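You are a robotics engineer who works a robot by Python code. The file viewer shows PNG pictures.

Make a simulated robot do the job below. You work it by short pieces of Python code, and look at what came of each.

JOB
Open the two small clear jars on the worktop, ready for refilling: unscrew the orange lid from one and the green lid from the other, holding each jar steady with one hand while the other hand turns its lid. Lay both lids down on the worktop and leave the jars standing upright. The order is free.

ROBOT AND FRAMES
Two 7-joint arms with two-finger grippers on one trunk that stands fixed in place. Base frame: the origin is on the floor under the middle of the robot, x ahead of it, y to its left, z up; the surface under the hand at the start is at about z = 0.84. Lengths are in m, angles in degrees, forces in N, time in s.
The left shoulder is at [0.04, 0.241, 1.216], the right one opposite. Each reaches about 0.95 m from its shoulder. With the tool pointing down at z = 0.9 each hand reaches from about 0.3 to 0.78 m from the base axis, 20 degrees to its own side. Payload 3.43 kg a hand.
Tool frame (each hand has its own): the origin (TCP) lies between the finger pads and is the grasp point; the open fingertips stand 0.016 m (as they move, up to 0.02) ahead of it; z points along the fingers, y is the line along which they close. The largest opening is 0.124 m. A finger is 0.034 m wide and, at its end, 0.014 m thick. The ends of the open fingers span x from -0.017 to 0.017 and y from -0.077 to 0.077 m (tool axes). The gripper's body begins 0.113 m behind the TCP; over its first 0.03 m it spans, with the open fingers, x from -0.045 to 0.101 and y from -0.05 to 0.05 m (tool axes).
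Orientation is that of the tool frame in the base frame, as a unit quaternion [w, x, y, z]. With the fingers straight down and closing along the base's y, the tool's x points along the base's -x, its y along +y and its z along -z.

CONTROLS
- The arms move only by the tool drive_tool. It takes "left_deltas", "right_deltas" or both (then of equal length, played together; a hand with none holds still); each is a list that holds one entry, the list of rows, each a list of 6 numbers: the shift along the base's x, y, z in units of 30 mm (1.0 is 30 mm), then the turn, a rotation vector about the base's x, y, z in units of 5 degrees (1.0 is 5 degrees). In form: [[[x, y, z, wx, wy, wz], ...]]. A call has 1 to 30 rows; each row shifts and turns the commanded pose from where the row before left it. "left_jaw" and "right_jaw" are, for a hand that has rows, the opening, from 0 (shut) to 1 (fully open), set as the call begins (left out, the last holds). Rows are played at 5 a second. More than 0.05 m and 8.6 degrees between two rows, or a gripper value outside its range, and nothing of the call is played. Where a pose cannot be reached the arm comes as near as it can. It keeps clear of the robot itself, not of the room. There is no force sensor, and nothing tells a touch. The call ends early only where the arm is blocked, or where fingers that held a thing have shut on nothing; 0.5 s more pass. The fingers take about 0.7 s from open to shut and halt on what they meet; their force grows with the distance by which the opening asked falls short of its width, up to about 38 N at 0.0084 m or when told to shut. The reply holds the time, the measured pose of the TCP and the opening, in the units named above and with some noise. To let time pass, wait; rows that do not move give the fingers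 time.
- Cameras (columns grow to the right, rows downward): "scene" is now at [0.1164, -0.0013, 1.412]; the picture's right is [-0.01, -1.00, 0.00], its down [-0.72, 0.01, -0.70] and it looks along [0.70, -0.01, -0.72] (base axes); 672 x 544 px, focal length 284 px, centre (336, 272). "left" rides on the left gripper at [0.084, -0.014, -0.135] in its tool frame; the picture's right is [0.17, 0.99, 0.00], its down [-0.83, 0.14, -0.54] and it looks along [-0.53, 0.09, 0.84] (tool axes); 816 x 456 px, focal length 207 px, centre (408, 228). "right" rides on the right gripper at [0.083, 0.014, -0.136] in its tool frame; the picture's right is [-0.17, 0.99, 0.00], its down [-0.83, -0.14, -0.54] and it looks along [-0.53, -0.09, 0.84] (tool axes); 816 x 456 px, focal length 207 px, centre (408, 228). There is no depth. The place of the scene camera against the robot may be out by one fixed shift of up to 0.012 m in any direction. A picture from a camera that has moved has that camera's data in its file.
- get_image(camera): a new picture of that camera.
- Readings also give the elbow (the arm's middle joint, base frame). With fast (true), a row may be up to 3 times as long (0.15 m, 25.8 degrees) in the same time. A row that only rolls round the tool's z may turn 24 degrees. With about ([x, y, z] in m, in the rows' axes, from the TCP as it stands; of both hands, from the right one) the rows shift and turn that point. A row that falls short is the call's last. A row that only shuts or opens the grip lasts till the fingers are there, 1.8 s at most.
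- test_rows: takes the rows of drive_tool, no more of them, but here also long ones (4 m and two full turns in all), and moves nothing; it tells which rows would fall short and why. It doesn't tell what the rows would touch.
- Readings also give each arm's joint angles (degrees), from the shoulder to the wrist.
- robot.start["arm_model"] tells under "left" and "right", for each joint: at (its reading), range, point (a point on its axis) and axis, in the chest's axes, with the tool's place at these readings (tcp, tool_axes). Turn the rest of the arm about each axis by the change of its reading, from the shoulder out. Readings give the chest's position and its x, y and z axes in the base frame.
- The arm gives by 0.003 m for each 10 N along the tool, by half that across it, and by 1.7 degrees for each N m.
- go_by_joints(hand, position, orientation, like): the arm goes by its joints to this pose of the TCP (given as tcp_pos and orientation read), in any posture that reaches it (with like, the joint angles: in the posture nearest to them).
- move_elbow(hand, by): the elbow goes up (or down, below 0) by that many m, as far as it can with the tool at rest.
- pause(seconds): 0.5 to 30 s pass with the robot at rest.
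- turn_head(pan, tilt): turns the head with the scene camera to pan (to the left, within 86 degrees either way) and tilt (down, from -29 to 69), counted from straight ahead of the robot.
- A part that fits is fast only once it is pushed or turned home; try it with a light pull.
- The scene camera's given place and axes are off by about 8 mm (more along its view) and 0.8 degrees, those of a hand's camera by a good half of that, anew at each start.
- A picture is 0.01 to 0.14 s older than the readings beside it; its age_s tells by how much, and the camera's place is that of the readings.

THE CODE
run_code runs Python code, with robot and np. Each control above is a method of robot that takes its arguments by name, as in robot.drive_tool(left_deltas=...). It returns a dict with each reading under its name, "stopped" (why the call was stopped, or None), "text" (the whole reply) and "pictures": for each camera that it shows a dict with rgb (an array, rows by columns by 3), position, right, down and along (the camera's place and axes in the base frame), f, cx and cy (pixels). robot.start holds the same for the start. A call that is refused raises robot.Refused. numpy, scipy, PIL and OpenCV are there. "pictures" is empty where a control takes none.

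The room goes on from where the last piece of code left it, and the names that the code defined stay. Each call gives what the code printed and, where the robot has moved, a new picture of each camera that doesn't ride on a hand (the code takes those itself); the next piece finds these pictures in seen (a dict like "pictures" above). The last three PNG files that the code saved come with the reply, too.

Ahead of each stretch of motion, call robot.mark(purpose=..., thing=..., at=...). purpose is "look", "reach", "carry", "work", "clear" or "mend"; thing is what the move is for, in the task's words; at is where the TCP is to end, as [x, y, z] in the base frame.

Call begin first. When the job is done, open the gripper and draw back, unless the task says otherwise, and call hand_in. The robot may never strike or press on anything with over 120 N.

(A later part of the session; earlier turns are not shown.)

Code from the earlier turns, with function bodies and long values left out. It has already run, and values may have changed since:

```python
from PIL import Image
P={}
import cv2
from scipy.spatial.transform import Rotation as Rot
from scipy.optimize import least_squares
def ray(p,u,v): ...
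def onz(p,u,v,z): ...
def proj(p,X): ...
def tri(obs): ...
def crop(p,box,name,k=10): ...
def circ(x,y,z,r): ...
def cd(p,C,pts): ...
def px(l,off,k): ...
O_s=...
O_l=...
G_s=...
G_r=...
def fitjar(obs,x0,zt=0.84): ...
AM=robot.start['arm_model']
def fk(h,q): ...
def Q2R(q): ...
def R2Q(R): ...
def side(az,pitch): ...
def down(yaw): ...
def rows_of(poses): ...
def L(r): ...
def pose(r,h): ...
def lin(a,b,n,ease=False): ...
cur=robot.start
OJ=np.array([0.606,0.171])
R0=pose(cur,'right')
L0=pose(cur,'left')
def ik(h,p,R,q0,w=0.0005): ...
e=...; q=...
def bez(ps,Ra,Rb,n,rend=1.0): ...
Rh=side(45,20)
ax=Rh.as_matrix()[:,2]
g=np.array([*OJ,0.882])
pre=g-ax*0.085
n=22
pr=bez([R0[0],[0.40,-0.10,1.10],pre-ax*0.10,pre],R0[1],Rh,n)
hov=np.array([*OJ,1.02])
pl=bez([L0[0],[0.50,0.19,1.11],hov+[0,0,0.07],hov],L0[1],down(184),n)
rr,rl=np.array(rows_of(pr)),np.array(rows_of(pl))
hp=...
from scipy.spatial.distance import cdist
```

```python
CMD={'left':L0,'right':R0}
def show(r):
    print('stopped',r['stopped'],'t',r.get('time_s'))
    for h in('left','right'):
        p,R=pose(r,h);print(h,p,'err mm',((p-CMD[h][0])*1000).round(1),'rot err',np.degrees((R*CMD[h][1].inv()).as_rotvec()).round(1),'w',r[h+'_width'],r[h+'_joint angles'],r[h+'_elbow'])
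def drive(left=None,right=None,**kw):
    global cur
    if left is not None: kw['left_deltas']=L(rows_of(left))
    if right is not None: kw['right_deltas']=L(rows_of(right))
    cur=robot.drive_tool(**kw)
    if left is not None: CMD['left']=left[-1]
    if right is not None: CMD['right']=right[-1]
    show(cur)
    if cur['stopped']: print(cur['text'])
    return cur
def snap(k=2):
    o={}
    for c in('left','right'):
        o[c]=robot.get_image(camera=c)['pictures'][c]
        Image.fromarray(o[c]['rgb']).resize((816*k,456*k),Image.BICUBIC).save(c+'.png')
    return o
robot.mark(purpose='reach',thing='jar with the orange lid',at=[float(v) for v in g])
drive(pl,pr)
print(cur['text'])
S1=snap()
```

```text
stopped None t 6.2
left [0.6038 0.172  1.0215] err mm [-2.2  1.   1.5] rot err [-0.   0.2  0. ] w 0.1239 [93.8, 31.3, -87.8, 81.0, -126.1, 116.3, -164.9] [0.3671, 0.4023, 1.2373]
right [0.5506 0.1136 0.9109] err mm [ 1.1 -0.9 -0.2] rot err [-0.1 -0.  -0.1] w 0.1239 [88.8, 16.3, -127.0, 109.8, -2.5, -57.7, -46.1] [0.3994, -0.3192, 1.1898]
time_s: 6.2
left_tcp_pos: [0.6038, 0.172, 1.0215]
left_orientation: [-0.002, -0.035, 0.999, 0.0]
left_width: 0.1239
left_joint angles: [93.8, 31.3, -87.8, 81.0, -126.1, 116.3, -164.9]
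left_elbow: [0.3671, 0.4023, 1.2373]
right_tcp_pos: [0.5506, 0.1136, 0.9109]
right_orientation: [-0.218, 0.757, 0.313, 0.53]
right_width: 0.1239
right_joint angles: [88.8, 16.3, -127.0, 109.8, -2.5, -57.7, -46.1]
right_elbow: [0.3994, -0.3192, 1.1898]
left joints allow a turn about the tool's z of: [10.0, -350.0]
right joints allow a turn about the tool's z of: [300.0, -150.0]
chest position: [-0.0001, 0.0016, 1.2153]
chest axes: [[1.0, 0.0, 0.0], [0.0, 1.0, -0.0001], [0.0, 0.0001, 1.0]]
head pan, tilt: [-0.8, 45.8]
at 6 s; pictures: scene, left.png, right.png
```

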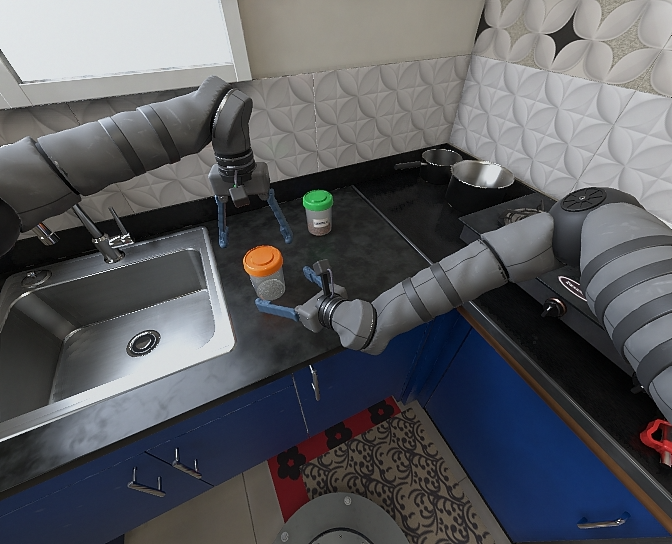

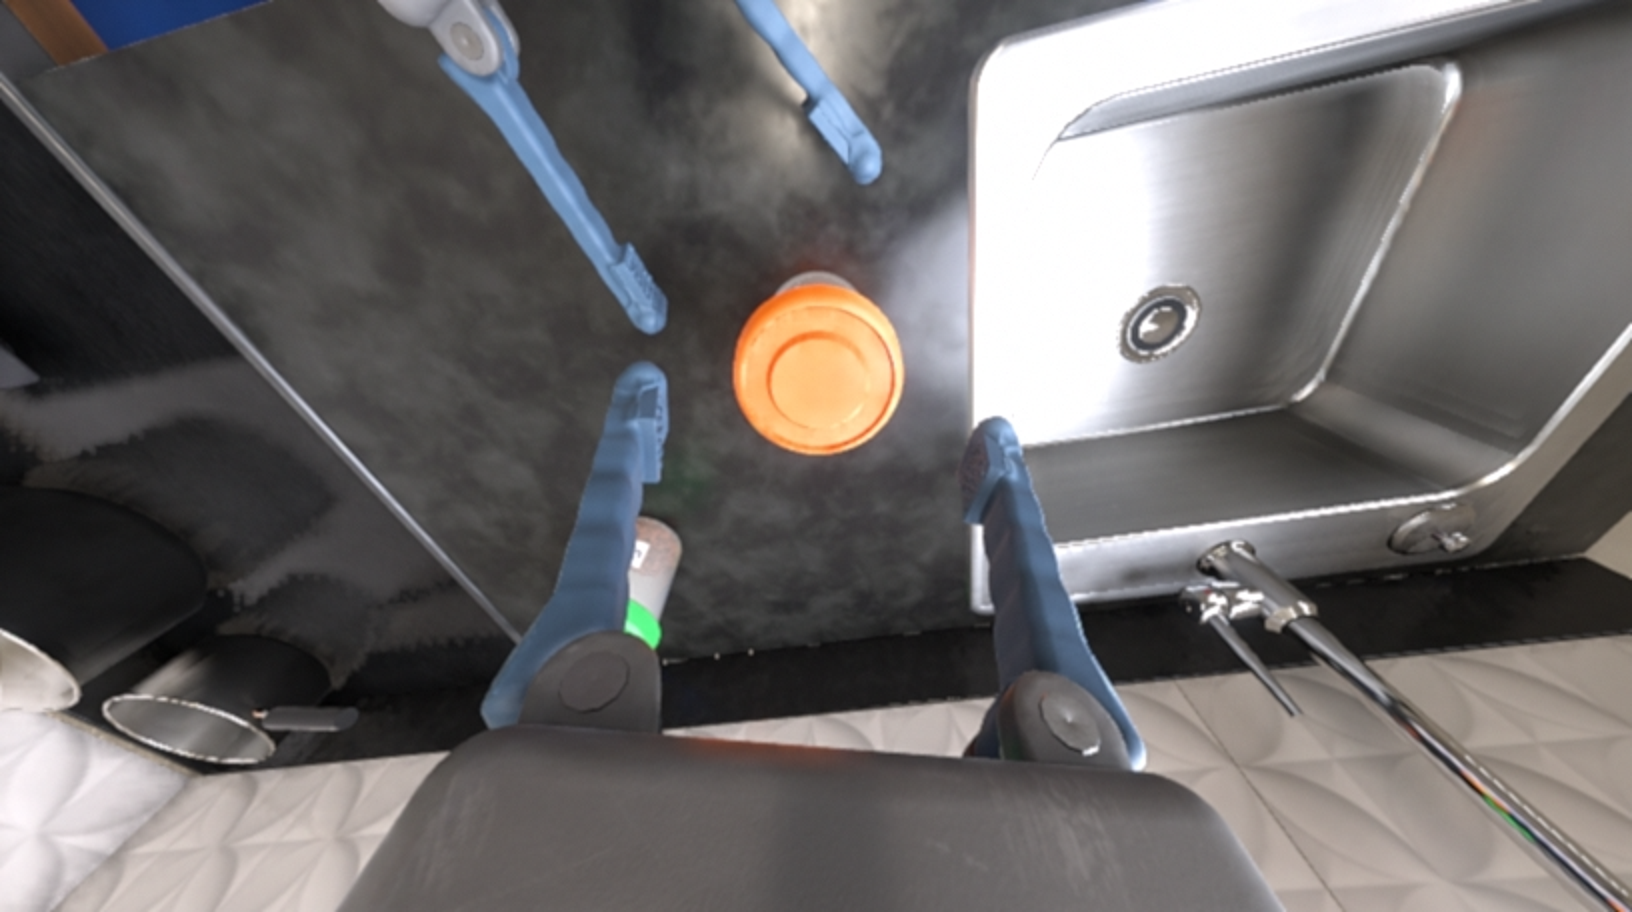

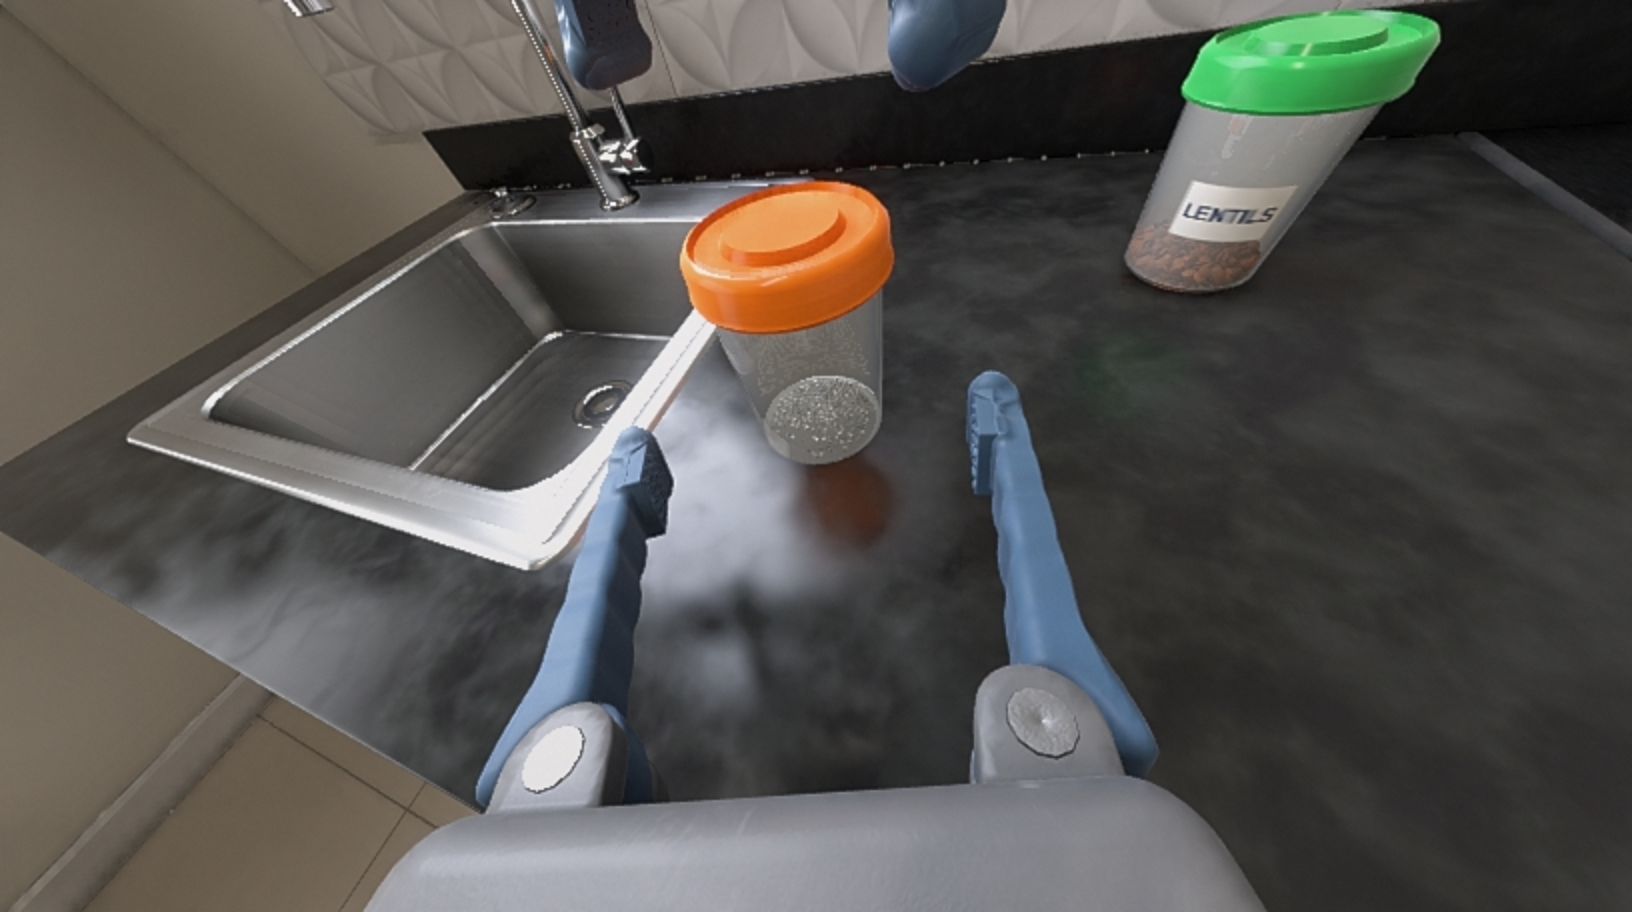

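```python
crop(S1['right'],(320,80,470,240),'a.png',6);crop(S1['left'],(350,120,470,240),'b.png',8);crop(S1['right'],(550,0,730,160),'c.png',6)
```

```text
at 6 s; pictures: a.png, b.png, c.png
```

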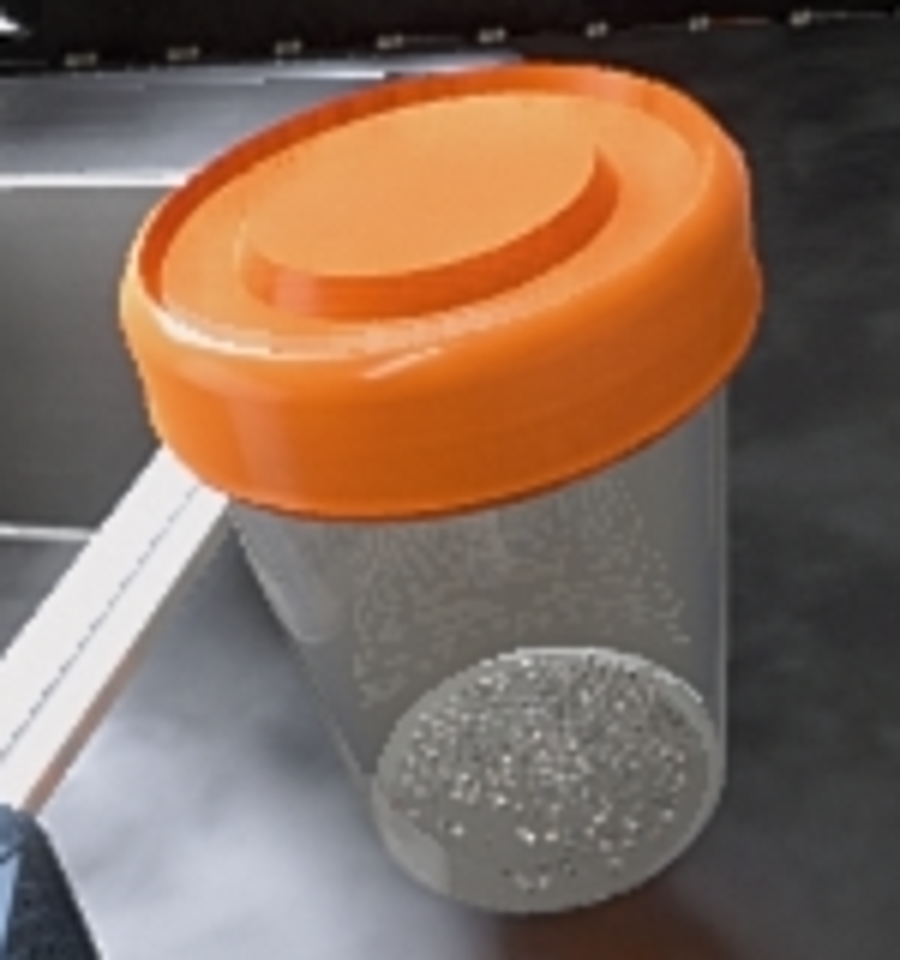

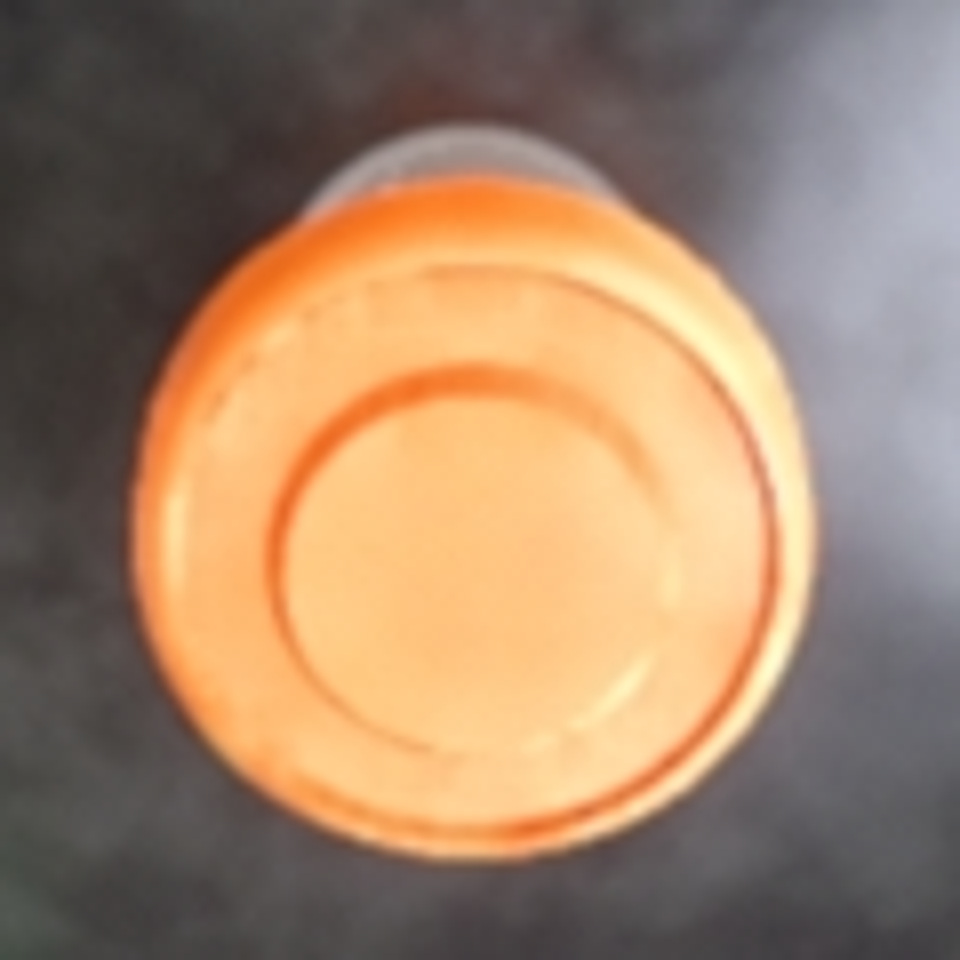

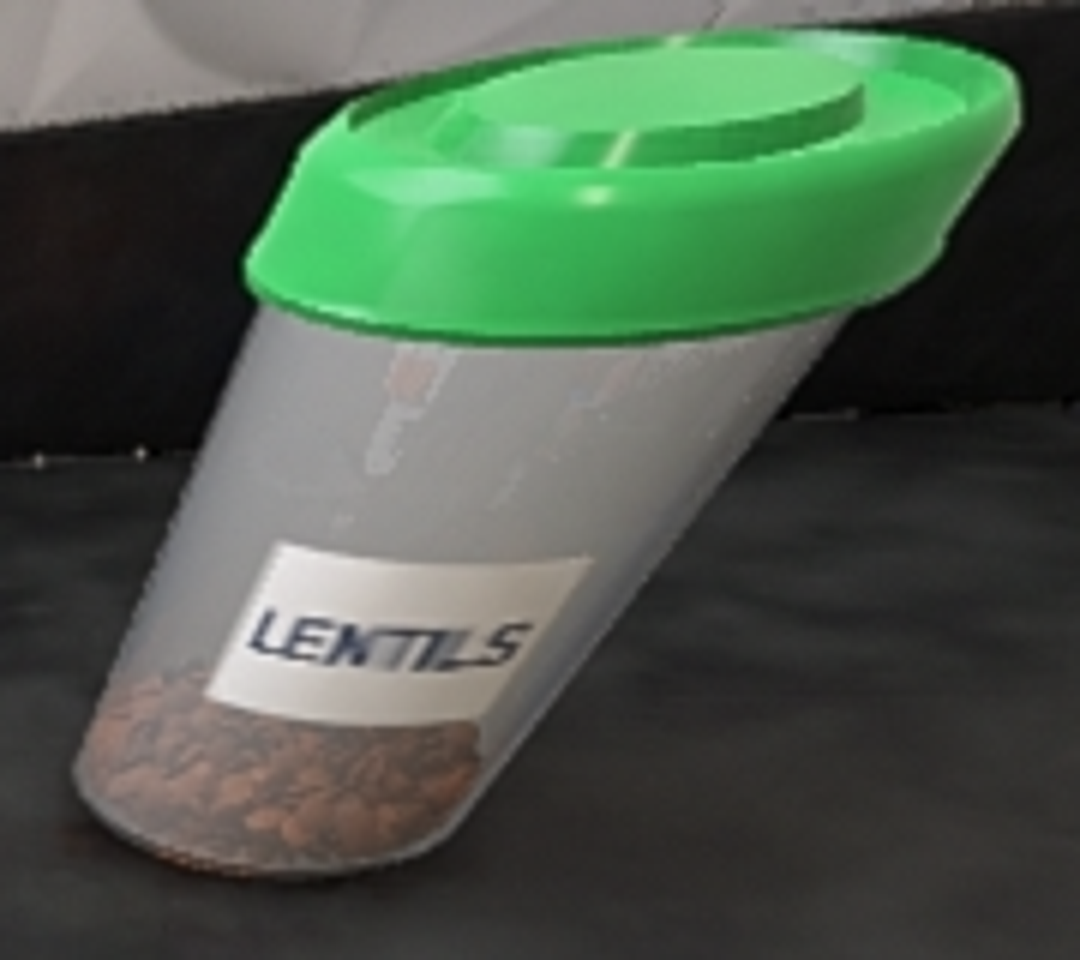

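```python
O_r1=dict(b=px([(374,810),(395,865),(450,902),(530,915),(620,895),(690,848),(722,790)],(320,80),6),
 t=px([(135,240),(190,178),(290,120),(410,80),(540,62),(650,78),(720,130)],(320,80),6),
 l=px([(160,440),(215,487),(300,516),(400,522),(520,500),(640,450),(725,385),(762,300)],(320,80),6))
O_l1=dict(b=px([(320,190),(390,140),(470,122),(550,142),(610,190)],(350,120),8),
 t=px([(175,705),(250,790),(360,845),(480,862),(600,838),(710,770),(785,670)],(350,120),8),
 l=px([(150,410),(205,305),(300,220),(400,181),(480,174),(580,190),(690,250),(770,345),(805,440)],(350,120),8))
G_r1=dict(b=px([(72,780),(110,835),(190,868),(290,880),(380,868),(445,840)],(550,0),6),
 t=px([(350,102),(480,62),(620,40),(780,29),(920,35),(1000,62)],(550,0),6),
 l=px([(246,280),(300,318),(400,340),(550,349),(700,340),(830,313),(920,277)],(550,0),6))
G_l1=dict(b=px([(645,516),(665,523),(681,541)],(0,0),2),t=px([(656,648)],(0,0),2),l=px([(635,601),(652,613)],(0,0),2))
def corr(p,e):
    M=np.stack([p['right'],p['down'],p['along']],1);M2=M@Rot.from_rotvec(np.radians(e[3:])).as_matrix()
    q=dict(p);q['position']=np.array(p['position'])+M@e[:3]/1000;q['right'],q['down'],q['along']=M2.T;return q
OBS=[(0,0,P['scene'],O_s),(0,1,P['left'],O_l),(1,0,P['scene'],G_s),(1,2,P['right'],G_r),(0,2,S1['right'],O_r1),(0,1,S1['left'],O_l1),(1,2,S1['right'],G_r1),(1,1,S1['left'],G_l1)]
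def res(v):
    w=v[:10]/1000;xy=w[:4].reshape(2,2);zt,rb,rl,rt,h,hl=w[4:];E=v[10:].reshape(3,6);o=[]
    for j,c,p,d in OBS:
        p=corr(p,E[c]);x,y=xy[j]
        o+=list(cd(p,circ(x,y,zt+0.002,rb),d['b']))+list(cd(p,circ(x,y,zt+h,rt),d['t']))+list(cd(p,circ(x,y,zt+h-hl,rl),d['l']))
    sg=np.array([[7,7,9,.5,.5,.5],[2.7,2.7,3.5,.3,.3,.3],[2.7,2.7,3.5,.3,.3,.3]])
    return np.r_[np.array(o)/0.5,(E/sg).ravel(),(zt-0.84)/0.006]
def jac(f,v,e=0.05):
    return np.stack([(f(v+e*d)-f(v-e*d))/(2*e) for d in np.eye(len(v))],1)
v0=np.r_[606,171,872,47,840,38,46,44,118,20,np.zeros(18)]
r=least_squares(res,v0,jac=lambda v:jac(res,v));V=r.x
print(V[:10].round(1),'\n',np.sqrt(np.diag(np.linalg.inv(r.jac.T@r.jac)))[:10].round(1));print(V[10:].reshape(3,6).round(2),np.std(r.fun))
print(fitjar([(S1['right'],O_r1)],[.61,.167,.04,.045,.11,.02]),fitjar([(S1['left'],O_l1)],[.61,.167,.04,.045,.11,.02]),fitjar([(S1['right'],G_r1)],[.87,.047,.04,.045,.11,.02]))
```

```text
[610.9 171.1 871.9  49.1 837.9  37.9  46.3  43.9 119.7  18.5] 
 [1.5 1.1 2.  0.9 2.1 0.3 0.3 0.3 0.6 0.3]
[[-0.65 -2.02  0.89 -0.14 -0.42  0.15]
 [-3.99  5.57 -0.8   0.18  0.23  0.62]
 [ 6.01 -1.11 -0.39 -0.02 -0.7  -0.41]] 0.8226532310805681
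(array([0.6066, 0.1709, 0.0373, 0.0449, 0.1176, 0.0177]), np.float64(0.6)) (array([0.6043, 0.172 , 0.0357, 0.045 , 0.1174, 0.014 ]), np.float64(0.22)) (array([0.8654, 0.0474, 0.0376, 0.0453, 0.1189, 0.0191]), np.float64(0.45))
at 6 s; pictures: none, as the robot has not moved
```

```python
L1,R1=pose(cur,'left'),pose(cur,'right')
# (cam idx, pic, hand pose, kind, sign y, u, v, sigma)
LM=[(1,S1['left'],L1,0,-1,643/2,384/2,1.5),(1,S1['left'],L1,0,1,997/2,435/2,1.5),(1,S1['left'],L1,1,-1,594/2,682/2,.7),(1,S1['left'],L1,1,1,1068/2,723/2,.7),
(2,S1['right'],R1,0,-1,634/2,444/2,1.5),(2,S1['right'],R1,0,1,991/2,392/2,1.5),(2,S1['right'],R1,1,-1,554/2,761/2,.7),(2,S1['right'],R1,1,1,1043/2,722/2,.7),
(1,S1['left'],R1,0,1,649/2,316/2,1),(1,S1['left'],R1,0,-1,865/2,166/2,1),(1,S1['left'],R1,1,1,466/2,40/2,1),
(0,P['scene'],R0,1,1,330+421/5,80+535/5,1),(0,P['scene'],R0,0,1,330+162/5,80+1045/5,1),(0,P['scene'],R0,0,-1,330+803/5,80+962/5,1),(0,P['scene'],L0,0,-1,230+18.3,235+64,1),
(2,P['right'],L0,0,-1,550+168/5,160+252/5,1.5),(2,P['right'],L0,0,1,550+790/5,160+152/5,1.5),(2,P['right'],L0,1,-1,550+897/5,160+542/5,1.5)]
def res2(v):
    E=v[10:28].reshape(3,6);K=v[28:].reshape(2,3)/1000;o=[]
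    for c,p,hp_,k,s,u,w,sg in LM:
        o+=list((proj(corr(p,E[c]),hp_[0]+hp_[1].apply(K[k]*[1,s,1]))[0]-[u,w])/sg)
    return np.r_[res(v[:28]),(v[28:31]-[13,69.5,9])/[3,1.5,1.5],o]
r=least_squares(res2,np.r_[V,13,69,9,20,35,-100],jac=lambda v:jac(res2,v));V2=r.x
print(V2[:10].round(1),'\n',np.sqrt(np.diag(np.linalg.inv(r.jac.T@r.jac)))[:10].round(1));print(V2[10:28].reshape(3,6).round(2),V2[28:].round(1),np.std(r.fun));print(r.fun[-2*len(LM):].reshape(-1,2).round(1))
E=V2[10:28].reshape(3,6)
```

```text
[608.5 172.2 869.3  49.1 838.   37.8  46.2  44.  119.1  18.4] 
 [0.5 0.4 0.9 0.5 1.  0.3 0.2 0.3 0.5 0.2]
[[-4.13  1.31  1.96 -0.04 -0.27  0.31]
 [-1.24  4.34 -2.    0.3   0.02  0.3 ]
 [ 1.87  0.28  1.4   0.2  -0.32 -0.13]] [   9.7   69.6    8.1   11.8   38.  -103.9] 0.9384127160386645
[[-0.3 -1.6]
 [-0.4 -1.1]
 [ 0.2  0.5]
 [ 0.8 -0.3]
 [ 0.1 -0.1]
 [ 0.3 -0.5]
 [-0.1 -0.9]
 [-0.7  0.9]
 [-0.7  1.1]
 [-1.1 -1.9]
 [-0.4  0.4]
 [ 0.1  0. ]
 [ 0.5 -0.4]
 [-1.1  0.1]
 [ 0.4  0.1]
 [-1.3 -0.6]
 [-1.5  1.3]
 [-1.3 -0.6]]
at 6 s; pictures: none, as the robot has not moved
```

```python
OJ=np.array([0.6085,0.172]);GJ=np.array([0.8693,0.049]);ZT=0.838
r=robot.get_image(camera='left');print(r['text'])
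for i in range(4):
    r=robot.get_image(camera='left');print(r.get('left_tcp_pos'),r.get('right_tcp_pos'),r['pictures']['left']['position'],r.get('time_s'))
```

```text
taken
None None [0.5247 0.1518 1.1558] None
None None [0.5247 0.1518 1.1558] None
None None [0.5247 0.1518 1.1558] None
None None [0.5247 0.1518 1.1558] None
at 6 s; pictures: none, as the robot has not moved
```

```python
g=np.array([*OJ,0.881])+np.array([ax[0],ax[1],0])*0.002
lg=np.array([*OJ,0.949])
robot.mark(purpose='reach',thing='jar with the orange lid',at=[float(v) for v in g])
drive(lin(CMD['left'],(lg,down(184)),6,True),lin(CMD['right'],(g,Rh),6,True))
drive(right=[CMD['right']]*2,right_jaw=0.0)
S2=snap()
```

```text
stopped None t 7.9
left [0.6075 0.1734 0.9516] err mm [-1.   1.4  2.6] rot err [-0.   0.2  0.1] w 0.1239 [87.1, 31.4, -88.5, 81.0, -127.4, 109.0, -161.5] [0.3696, 0.4081, 1.2019]
right [0.6098 0.1731 0.8792] err mm [-0.  -0.2 -1.8] rot err [-0.2  0.1 -0.1] w 0.1239 [84.5, 6.2, -125.3, 89.7, -5.7, -46.8, -45.8] [0.4045, -0.255, 1.1614]
stopped None t 9.6
left [0.6077 0.173  0.9515] err mm [-0.8  1.   2.5] rot err [-0.   0.1  0. ] w 0.1239 [87.1, 31.4, -88.5, 80.9, -127.4, 109.0, -161.5] [0.3686, 0.4058, 1.2004]
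right [0.6097 0.1731 0.8792] err mm [-0.1 -0.2 -1.8] rot err [ 0.1 -0.1 -0.2] w 0.0751 [84.3, 6.3, -125.2, 89.7, -5.9, -46.8, -45.7] [0.4024, -0.2578, 1.1622]
at 10 s; pictures: scene, left.png, right.png
```

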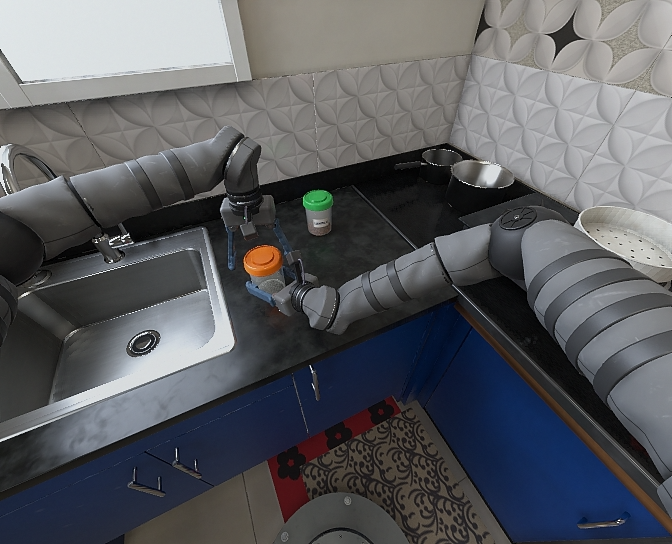

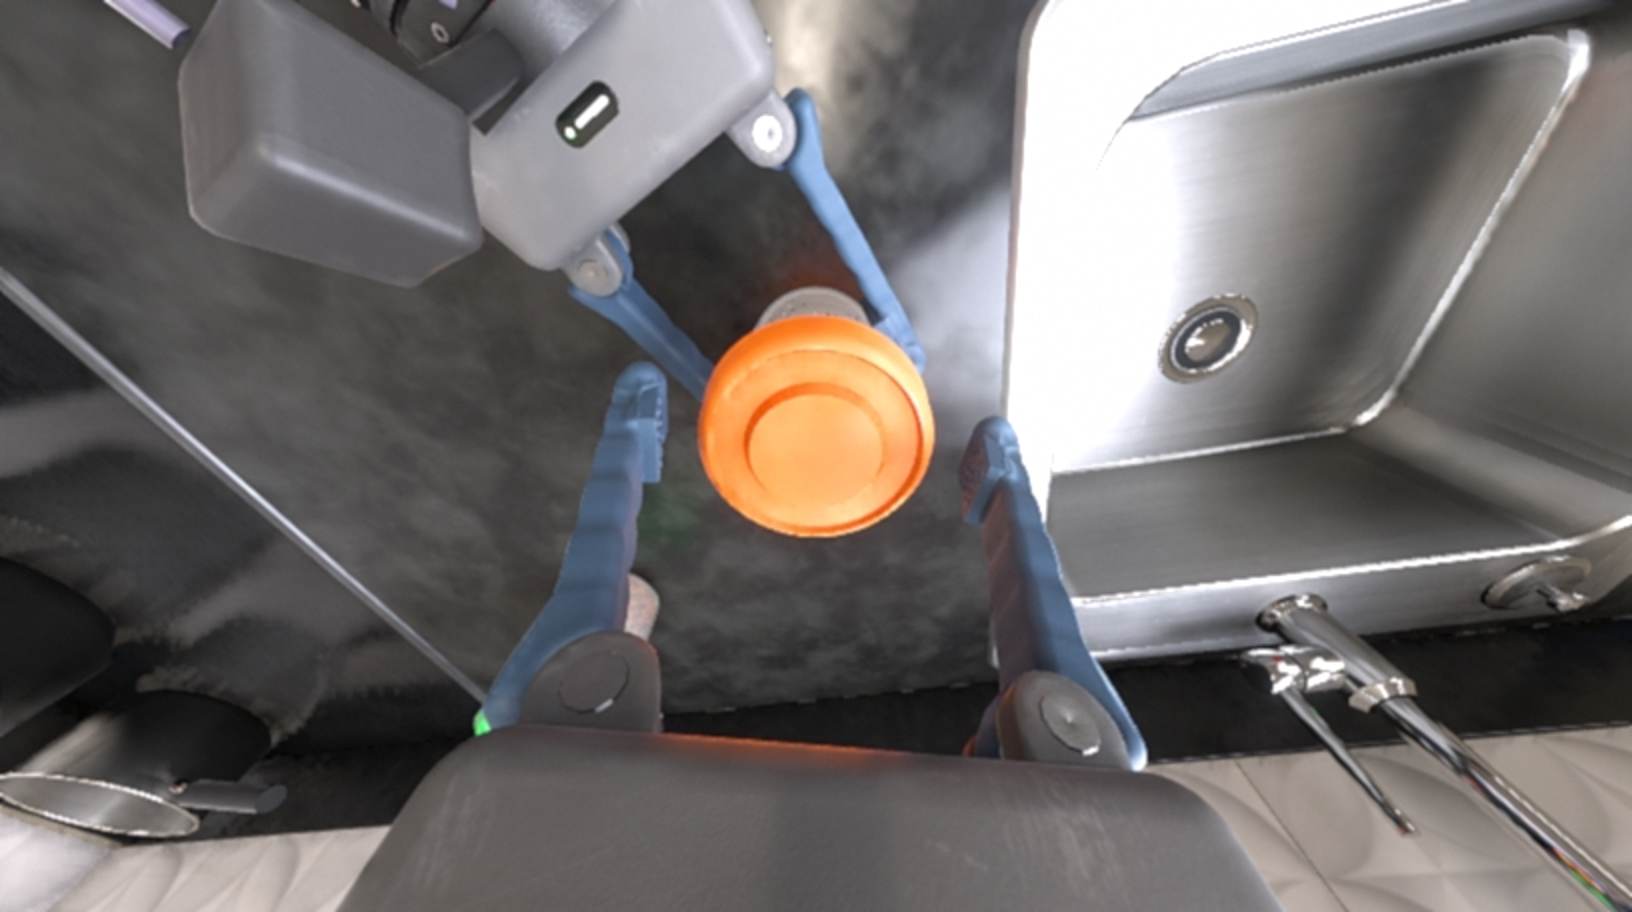

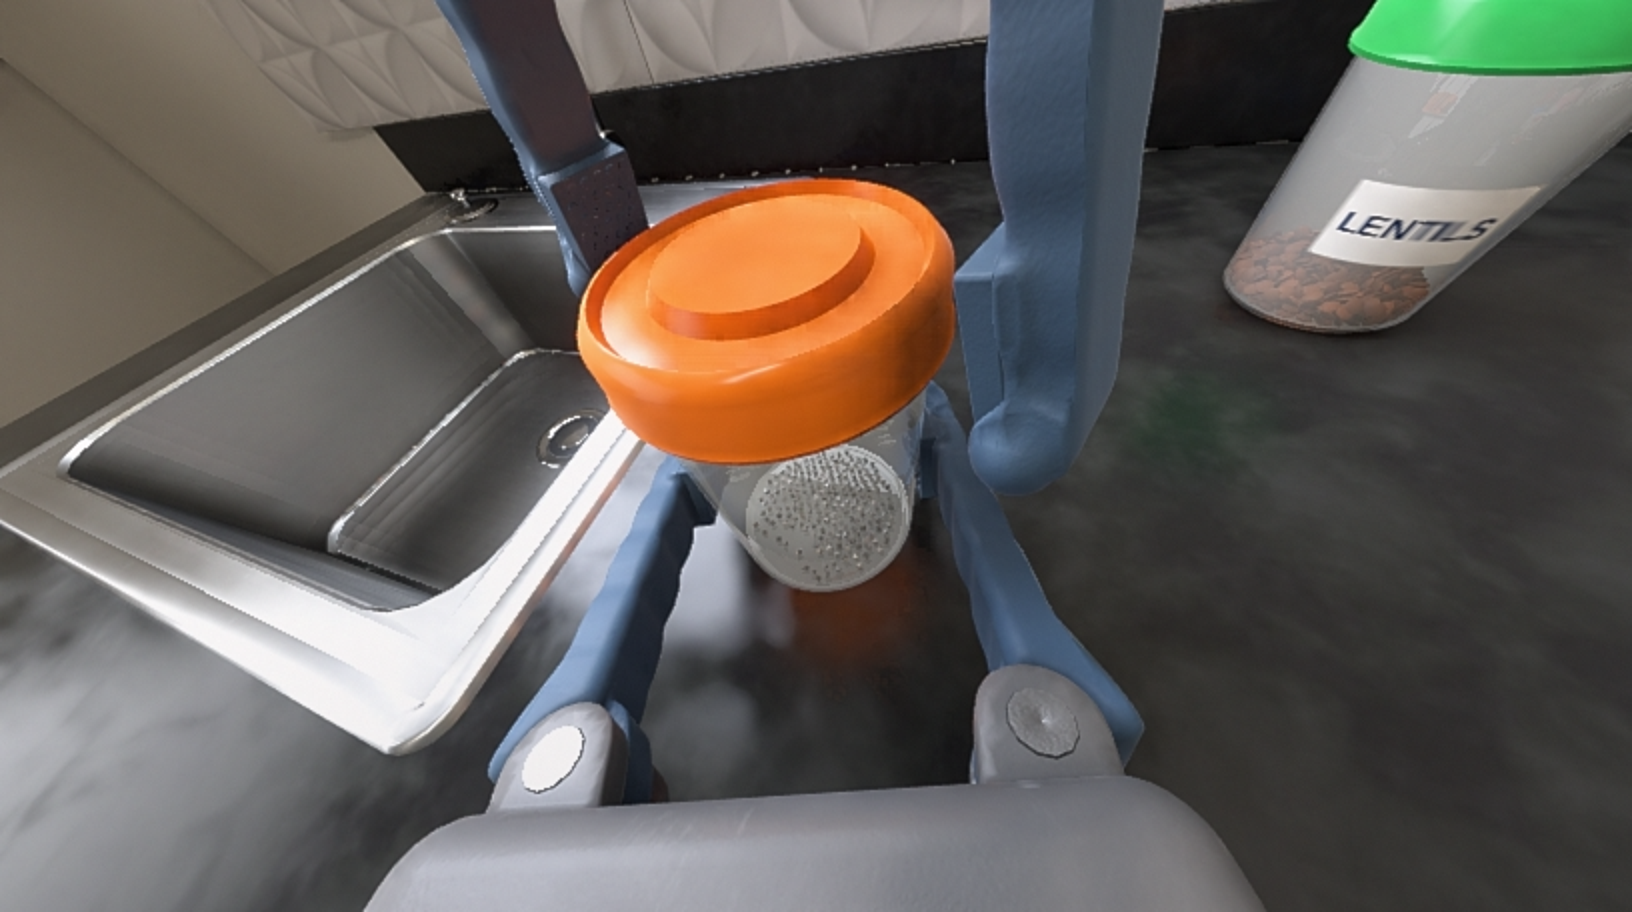

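```python
def mask(p,col):
    hsv=cv2.cvtColor(p['rgb'],cv2.COLOR_RGB2HSV);H,S,Vv=[hsv[...,i].astype(int) for i in range(3)]
    m=((H>=5)&(H<=32)&(S>60)&(Vv>150))|((H>=5)&(H<=22)&(S>190)&(Vv>110)) if col=='o' else ((H>=50)&(H<=80)&(S>60)&(Vv>105))
    m=cv2.morphologyEx(m.astype(np.uint8),cv2.MORPH_OPEN,np.ones((3,3),np.uint8))
    return m
def lidfit(p,col,x0,fixz=False,out=None):
    cs,_=cv2.findContours(mask(p,col),cv2.RETR_EXTERNAL,cv2.CHAIN_APPROX_NONE)
    c0=tuple(map(float,proj(p,np.array(x0))[0]))
    c=max(cs,key=lambda c:cv2.pointPolygonTest(c,c0,True))[:,0,:][::2]+0.5
    def hull(v):
        x,y,z=v/1000
        return cv2.convexHull(proj(p,np.vstack([circ(x,y,z,.044),circ(x,y,z-.0184,.0462)])).astype(np.float32))
    def f(v):
        h=hull(v);return np.r_[[cv2.pointPolygonTest(h,tuple(map(float,a)),True)-0.5 for a in c],(v[2]-x0[2]*1000)*(100 if fixz else 0)]
    r=least_squares(f,np.array(x0)*1000,jac=lambda v:jac(f,v),loss='soft_l1')
    return (r.x/1000).round(4),round(float(np.median(abs(r.fun))),2)
for c,i in(('left',1),('right',2)):
    for fz in(False,True): print(c,lidfit(corr(S2[c],E[i]),'o',[*OJ,0.957],fz))
print(S2['left']['position']-down(184).apply([0.084,-0.014,-0.135]))
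p0=CMD['left'][0]
print(robot.test_rows(left_deltas=L(rows_of([(p0,down(184+15*i)) for i in range(25)])))['text'])
print(cur['text'])
```

```text
left (array([0.6092, 0.1709, 0.9562]), 0.28)
left (array([0.6088, 0.1709, 0.957 ]), 0.39)
right (array([0.6086, 0.1721, 0.9567]), 0.64)
right (array([0.6084, 0.1719, 0.957 ]), 0.58)
[0.61021879 0.17212544 0.9501    ]
left hand would fall short: row 24 (row 24: joint 5, 7 at its end (1 is at the shoulder); short by 0.001 m and 5.0 degrees; another posture of the arm reaches the last pose)
time_s: 9.6
left_tcp_pos: [0.6077, 0.173, 0.9515]
left_orientation: [-0.001, -0.035, 0.999, 0.0]
left_width: 0.1239
left_joint angles: [87.1, 31.4, -88.5, 80.9, -127.4, 109.0, -161.5]
left_elbow: [0.3686, 0.4058, 1.2004]
right_tcp_pos: [0.6097, 0.1731, 0.8792]
right_orientation: [-0.219, 0.757, 0.312, 0.531]
right_width: 0.0751
right_joint angles: [84.3, 6.3, -125.2, 89.7, -5.9, -46.8, -45.7]
right_elbow: [0.4024, -0.2578, 1.1622]
right joints allow a turn about the tool's z of: [250.0, -150.0]
chest position: [-0.0001, 0.0015, 1.2153]
chest axes: [[1.0, 0.0, 0.0], [0.0, 1.0, 0.0], [0.0, 0.0, 1.0]]
head pan, tilt: [-0.8, 45.8]
at 10 s; pictures: scene
```

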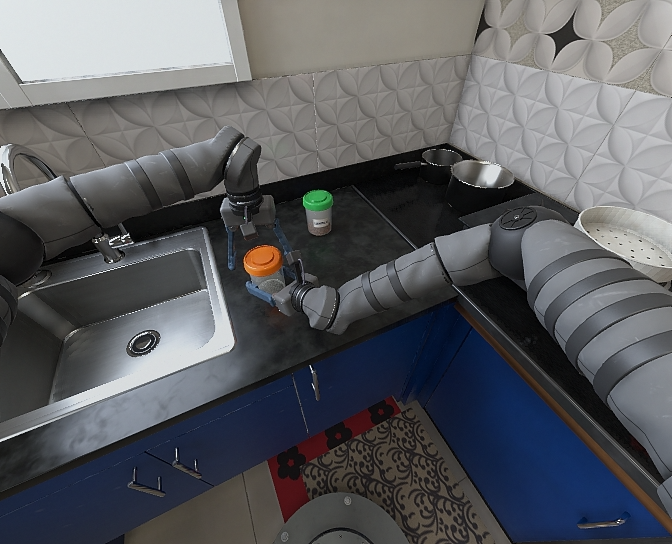

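```python
p0=CMD['left'][0]+[0,-0.0008,-0.002]
robot.mark(purpose='work',thing='orange lid',at=[float(v) for v in p0])
drive(left=[CMD['left'],(p0,down(184))],left_jaw=0.0)
S3=snap()
def twist(p0,y0,steps,rise):
    a=np.r_[0,np.cumsum(steps)]
    return [(p0+[0,0,rise*x/360],down(y0+x)) for x in a]
st=[4,8,12,16,16,16,16,16,16]
try:
    drive(left=twist(p0,184,st,0.003))
except robot.Refused as e:
    print('refused',e)
    drive(left=twist(p0,184,st,0.0))
YAW=184+sum(st)
S4=snap()
Image.fromarray(np.hstack([S3['right']['rgb'][30:330,250:580],S4['right']['rgb'][30:330,250:580]])).resize((1980,900),Image.BICUBIC).save('a.png')
```

```text
stopped None t 10.9
left [0.6063 0.1701 0.9489] err mm [-2.2 -1.1  1.9] rot err [-0.1  0.1  0. ] w 0.0916 [86.9, 31.2, -88.5, 80.9, -127.4, 108.7, -161.3] [0.3673, 0.4044, 1.1989]
right [0.6095 0.1735 0.8793] err mm [-0.3  0.2 -1.7] rot err [-0.1 -0.1 -0.2] w 0.0751 [84.3, 6.3, -125.2, 89.6, -5.9, -46.9, -45.8] [0.4024, -0.2578, 1.1622]
stopped None t 13.3
left [0.6079 0.1707 0.9509] err mm [-0.6 -0.5  2.9] rot err [-0.3  0.   0.2] w 0.0916 [78.7, 30.3, -75.1, 80.9, -141.8, 120.0, -48.1] [0.3662, 0.3993, 1.1602]
right [0.6097 0.1736 0.8793] err mm [-0.1  0.3 -1.7] rot err [-0.1 -0.1  0.1] w 0.0751 [84.4, 6.2, -125.3, 89.6, -6.0, -46.6, -45.8] [0.4014, -0.2558, 1.1607]
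at 13 s; pictures: scene, left.png, right.png, a.png
```

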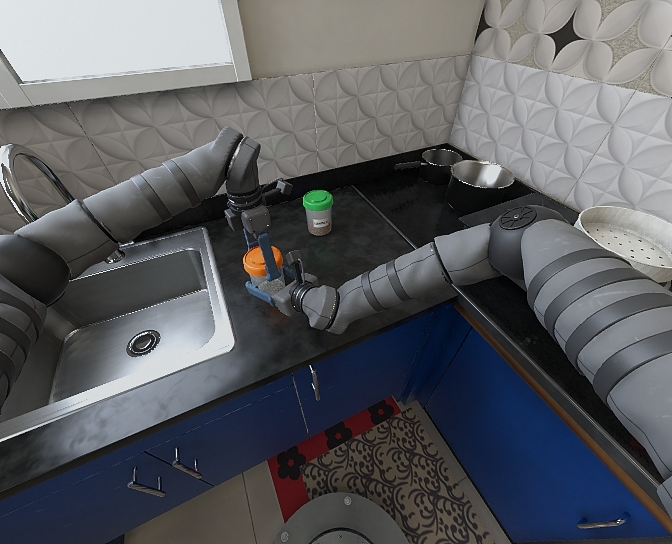

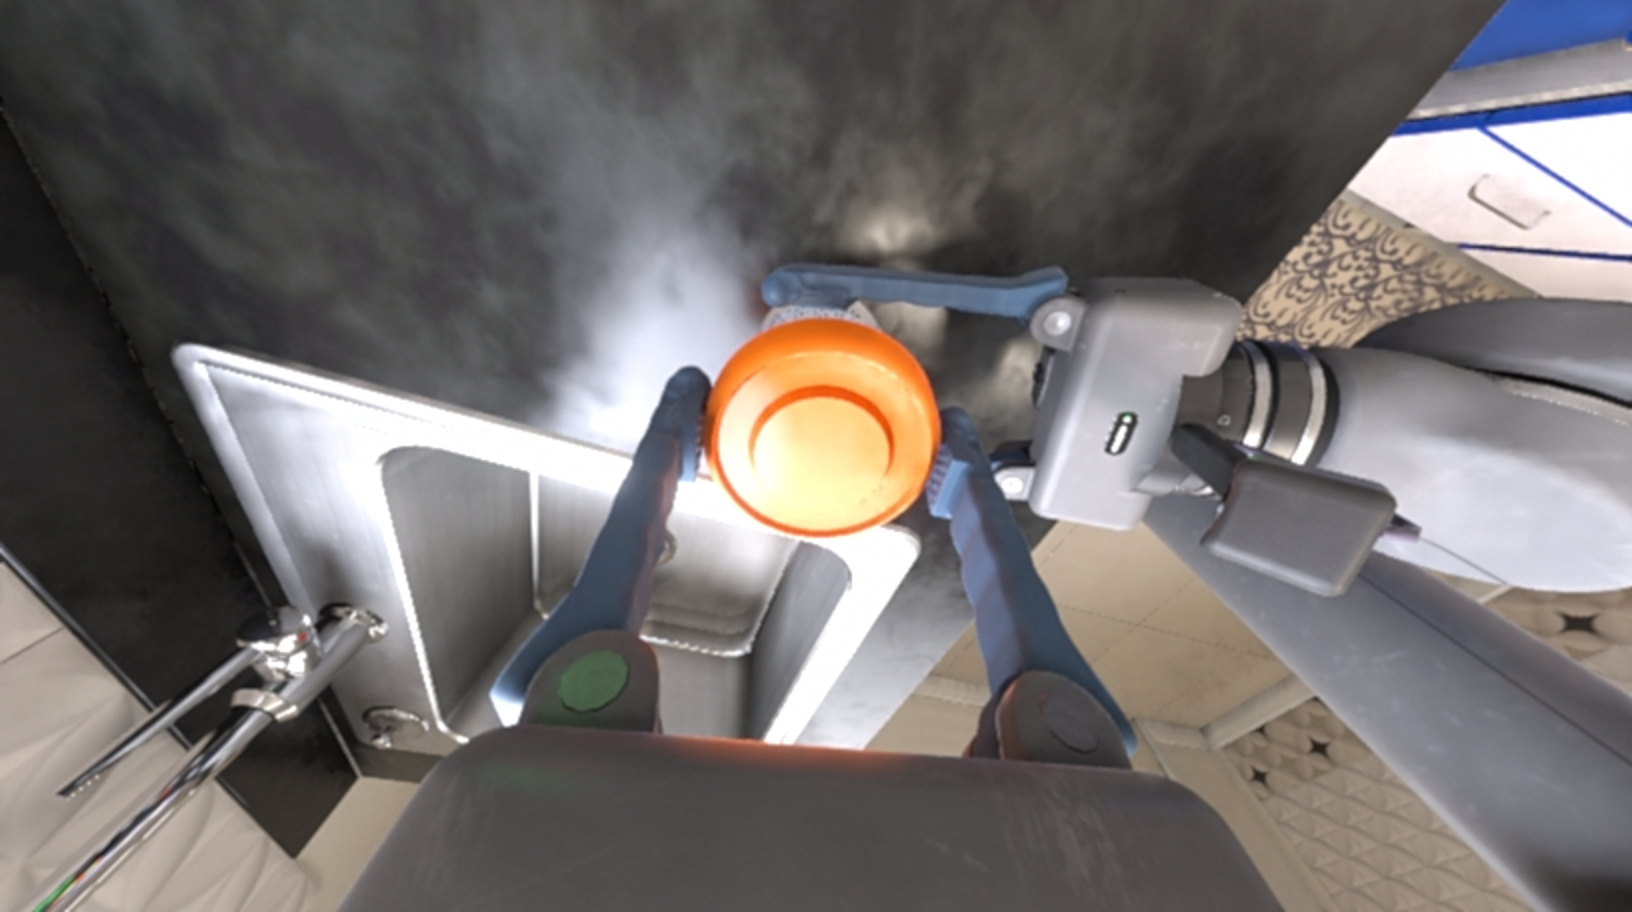

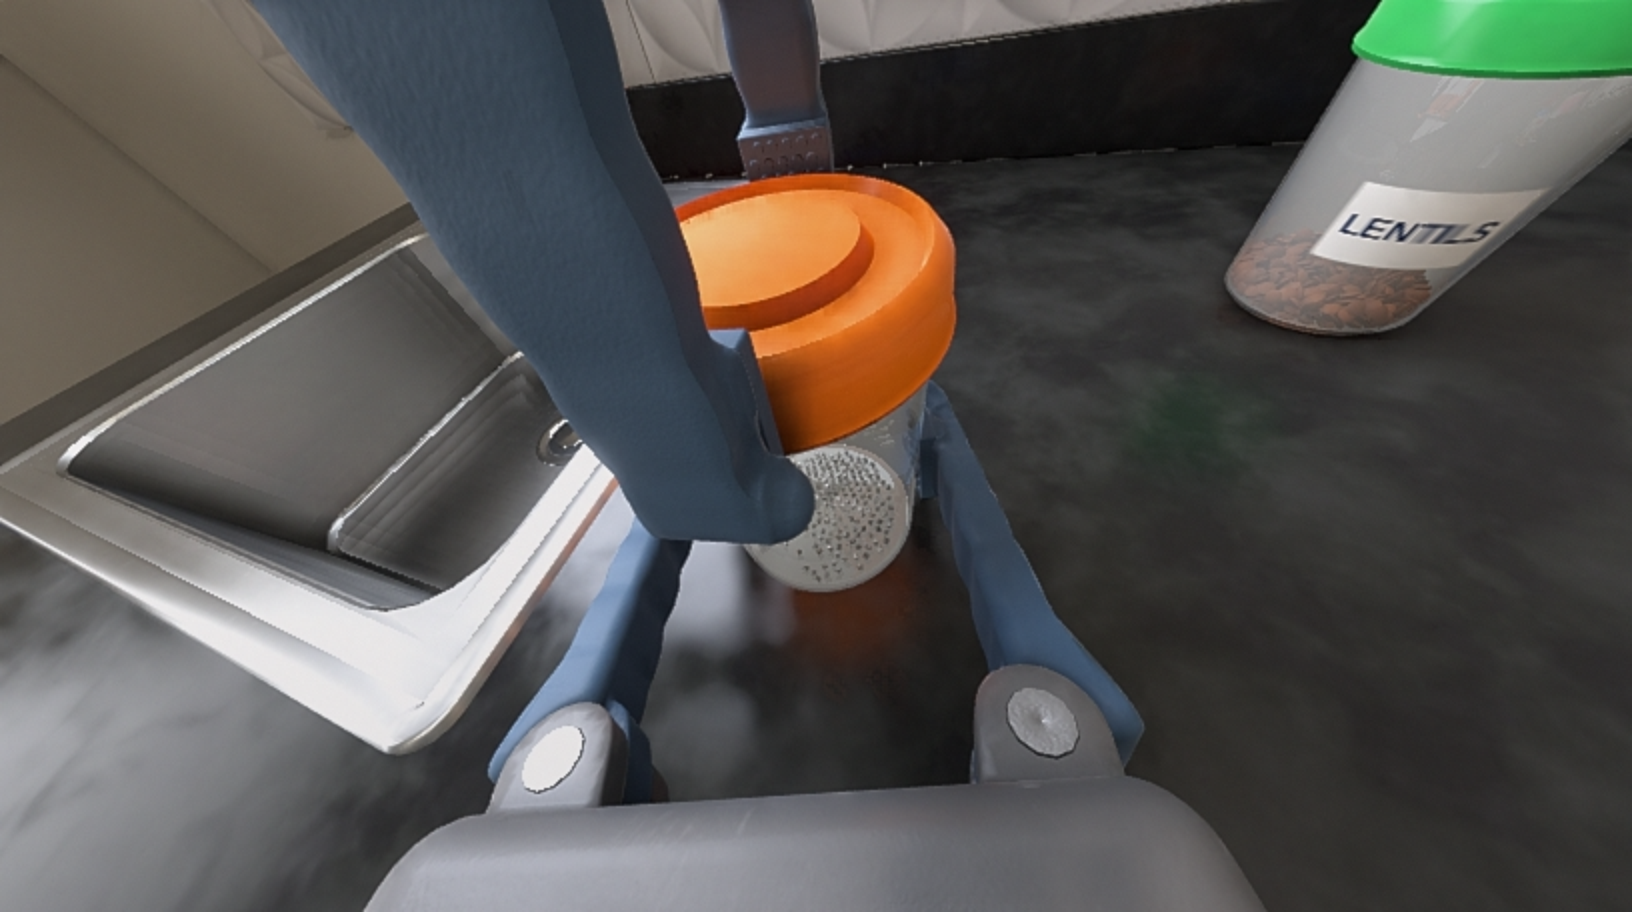

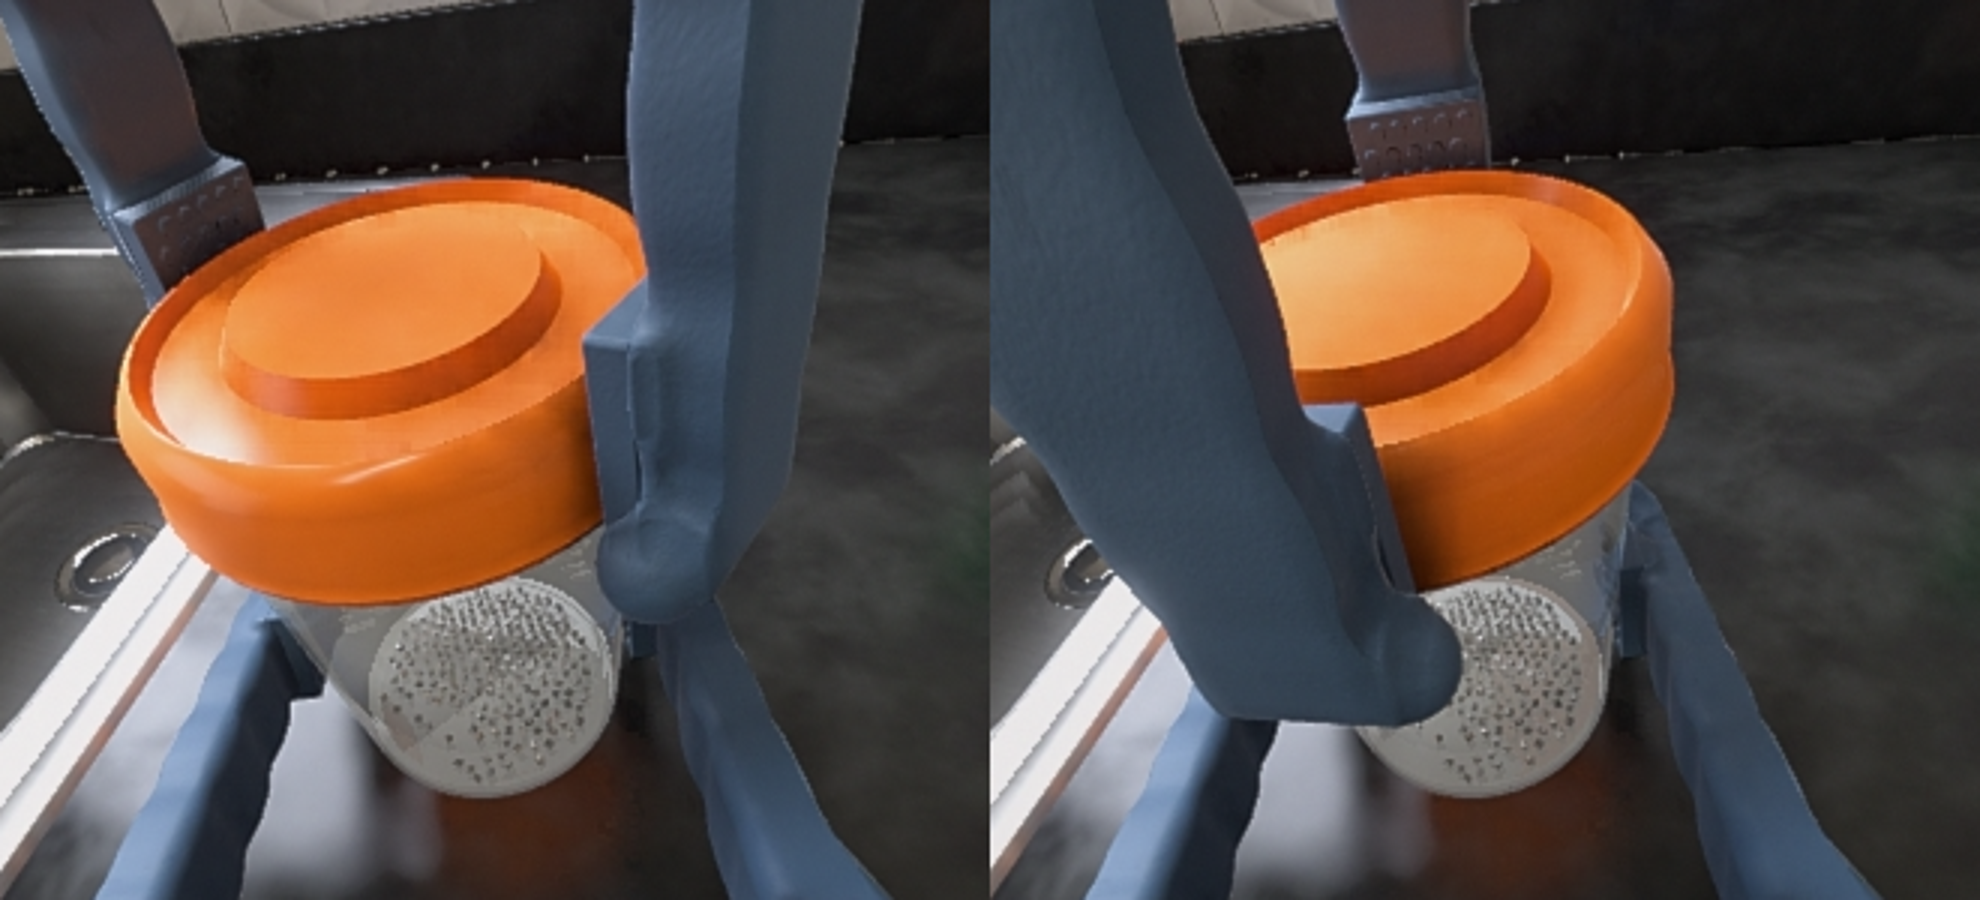

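```python
st=[10]+[18]*11+[12]
ps=twist(CMD['left'][0],YAW,st,0.0045)
t=robot.test_rows(left_deltas=L(rows_of(ps)))['text'];print(t)
if t.startswith('every'):
    drive(left=ps);YAW+=sum(st)
    S5=snap()
    for s_ in(S3,S4,S5): print(lidfit(corr(s_['right'],E[2]),'o',[*OJ,0.957]),lidfit(corr(s_['left'],E[1]),'o',[*OJ,0.957]))
    print(cur['text'])
```

```text
every row is in reach
stopped None t 16.3
left [0.6068 0.1711 0.9513] err mm [-1.7 -0.1  0.6] rot err [0.4 0.1 0.3] w 0.0916 [75.1, 29.1, -68.9, 81.0, -150.3, 126.5, 167.4] [0.3675, 0.3925, 1.1401]
right [0.6096 0.1735 0.8792] err mm [-0.2  0.2 -1.8] rot err [-0.2 -0.1 -0.1] w 0.0751 [84.4, 6.2, -125.2, 89.6, -5.8, -46.9, -45.8] [0.4014, -0.2558, 1.1607]
(array([0.6081, 0.1756, 0.956 ]), 1.99) (array([0.6111, 0.1724, 0.9567]), 0.86)
(array([0.6392, 0.1851, 0.9447]), 8.85) (array([0.6073, 0.1698, 0.9549]), 0.53)
(array([0.6088, 0.1975, 0.9485]), 8.84) (array([0.6082, 0.1721, 0.9584]), 0.46)
time_s: 16.3
left_tcp_pos: [0.6068, 0.1711, 0.9513]
left_orientation: [-0.001, 0.137, 0.991, 0.003]
left_width: 0.0916
left_joint angles: [75.1, 29.1, -68.9, 81.0, -150.3, 126.5, 167.4]
left_elbow: [0.3675, 0.3925, 1.1401]
right_tcp_pos: [0.6096, 0.1735, 0.8792]
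right_orientation: [-0.218, 0.757, 0.314, 0.53]
right_width: 0.0751
right_joint angles: [84.4, 6.2, -125.2, 89.6, -5.8, -46.9, -45.8]
right_elbow: [0.4014, -0.2558, 1.1607]
left joints allow a turn about the tool's z of: [350.0, -10.0]
chest position: [-0.0001, 0.0015, 1.2153]
chest axes: [[1.0, 0.0, 0.0], [0.0, 1.0, 0.0], [0.0, 0.0, 1.0]]
head pan, tilt: [-0.8, 45.8]
at 16 s; pictures: scene, left.png, right.png
```

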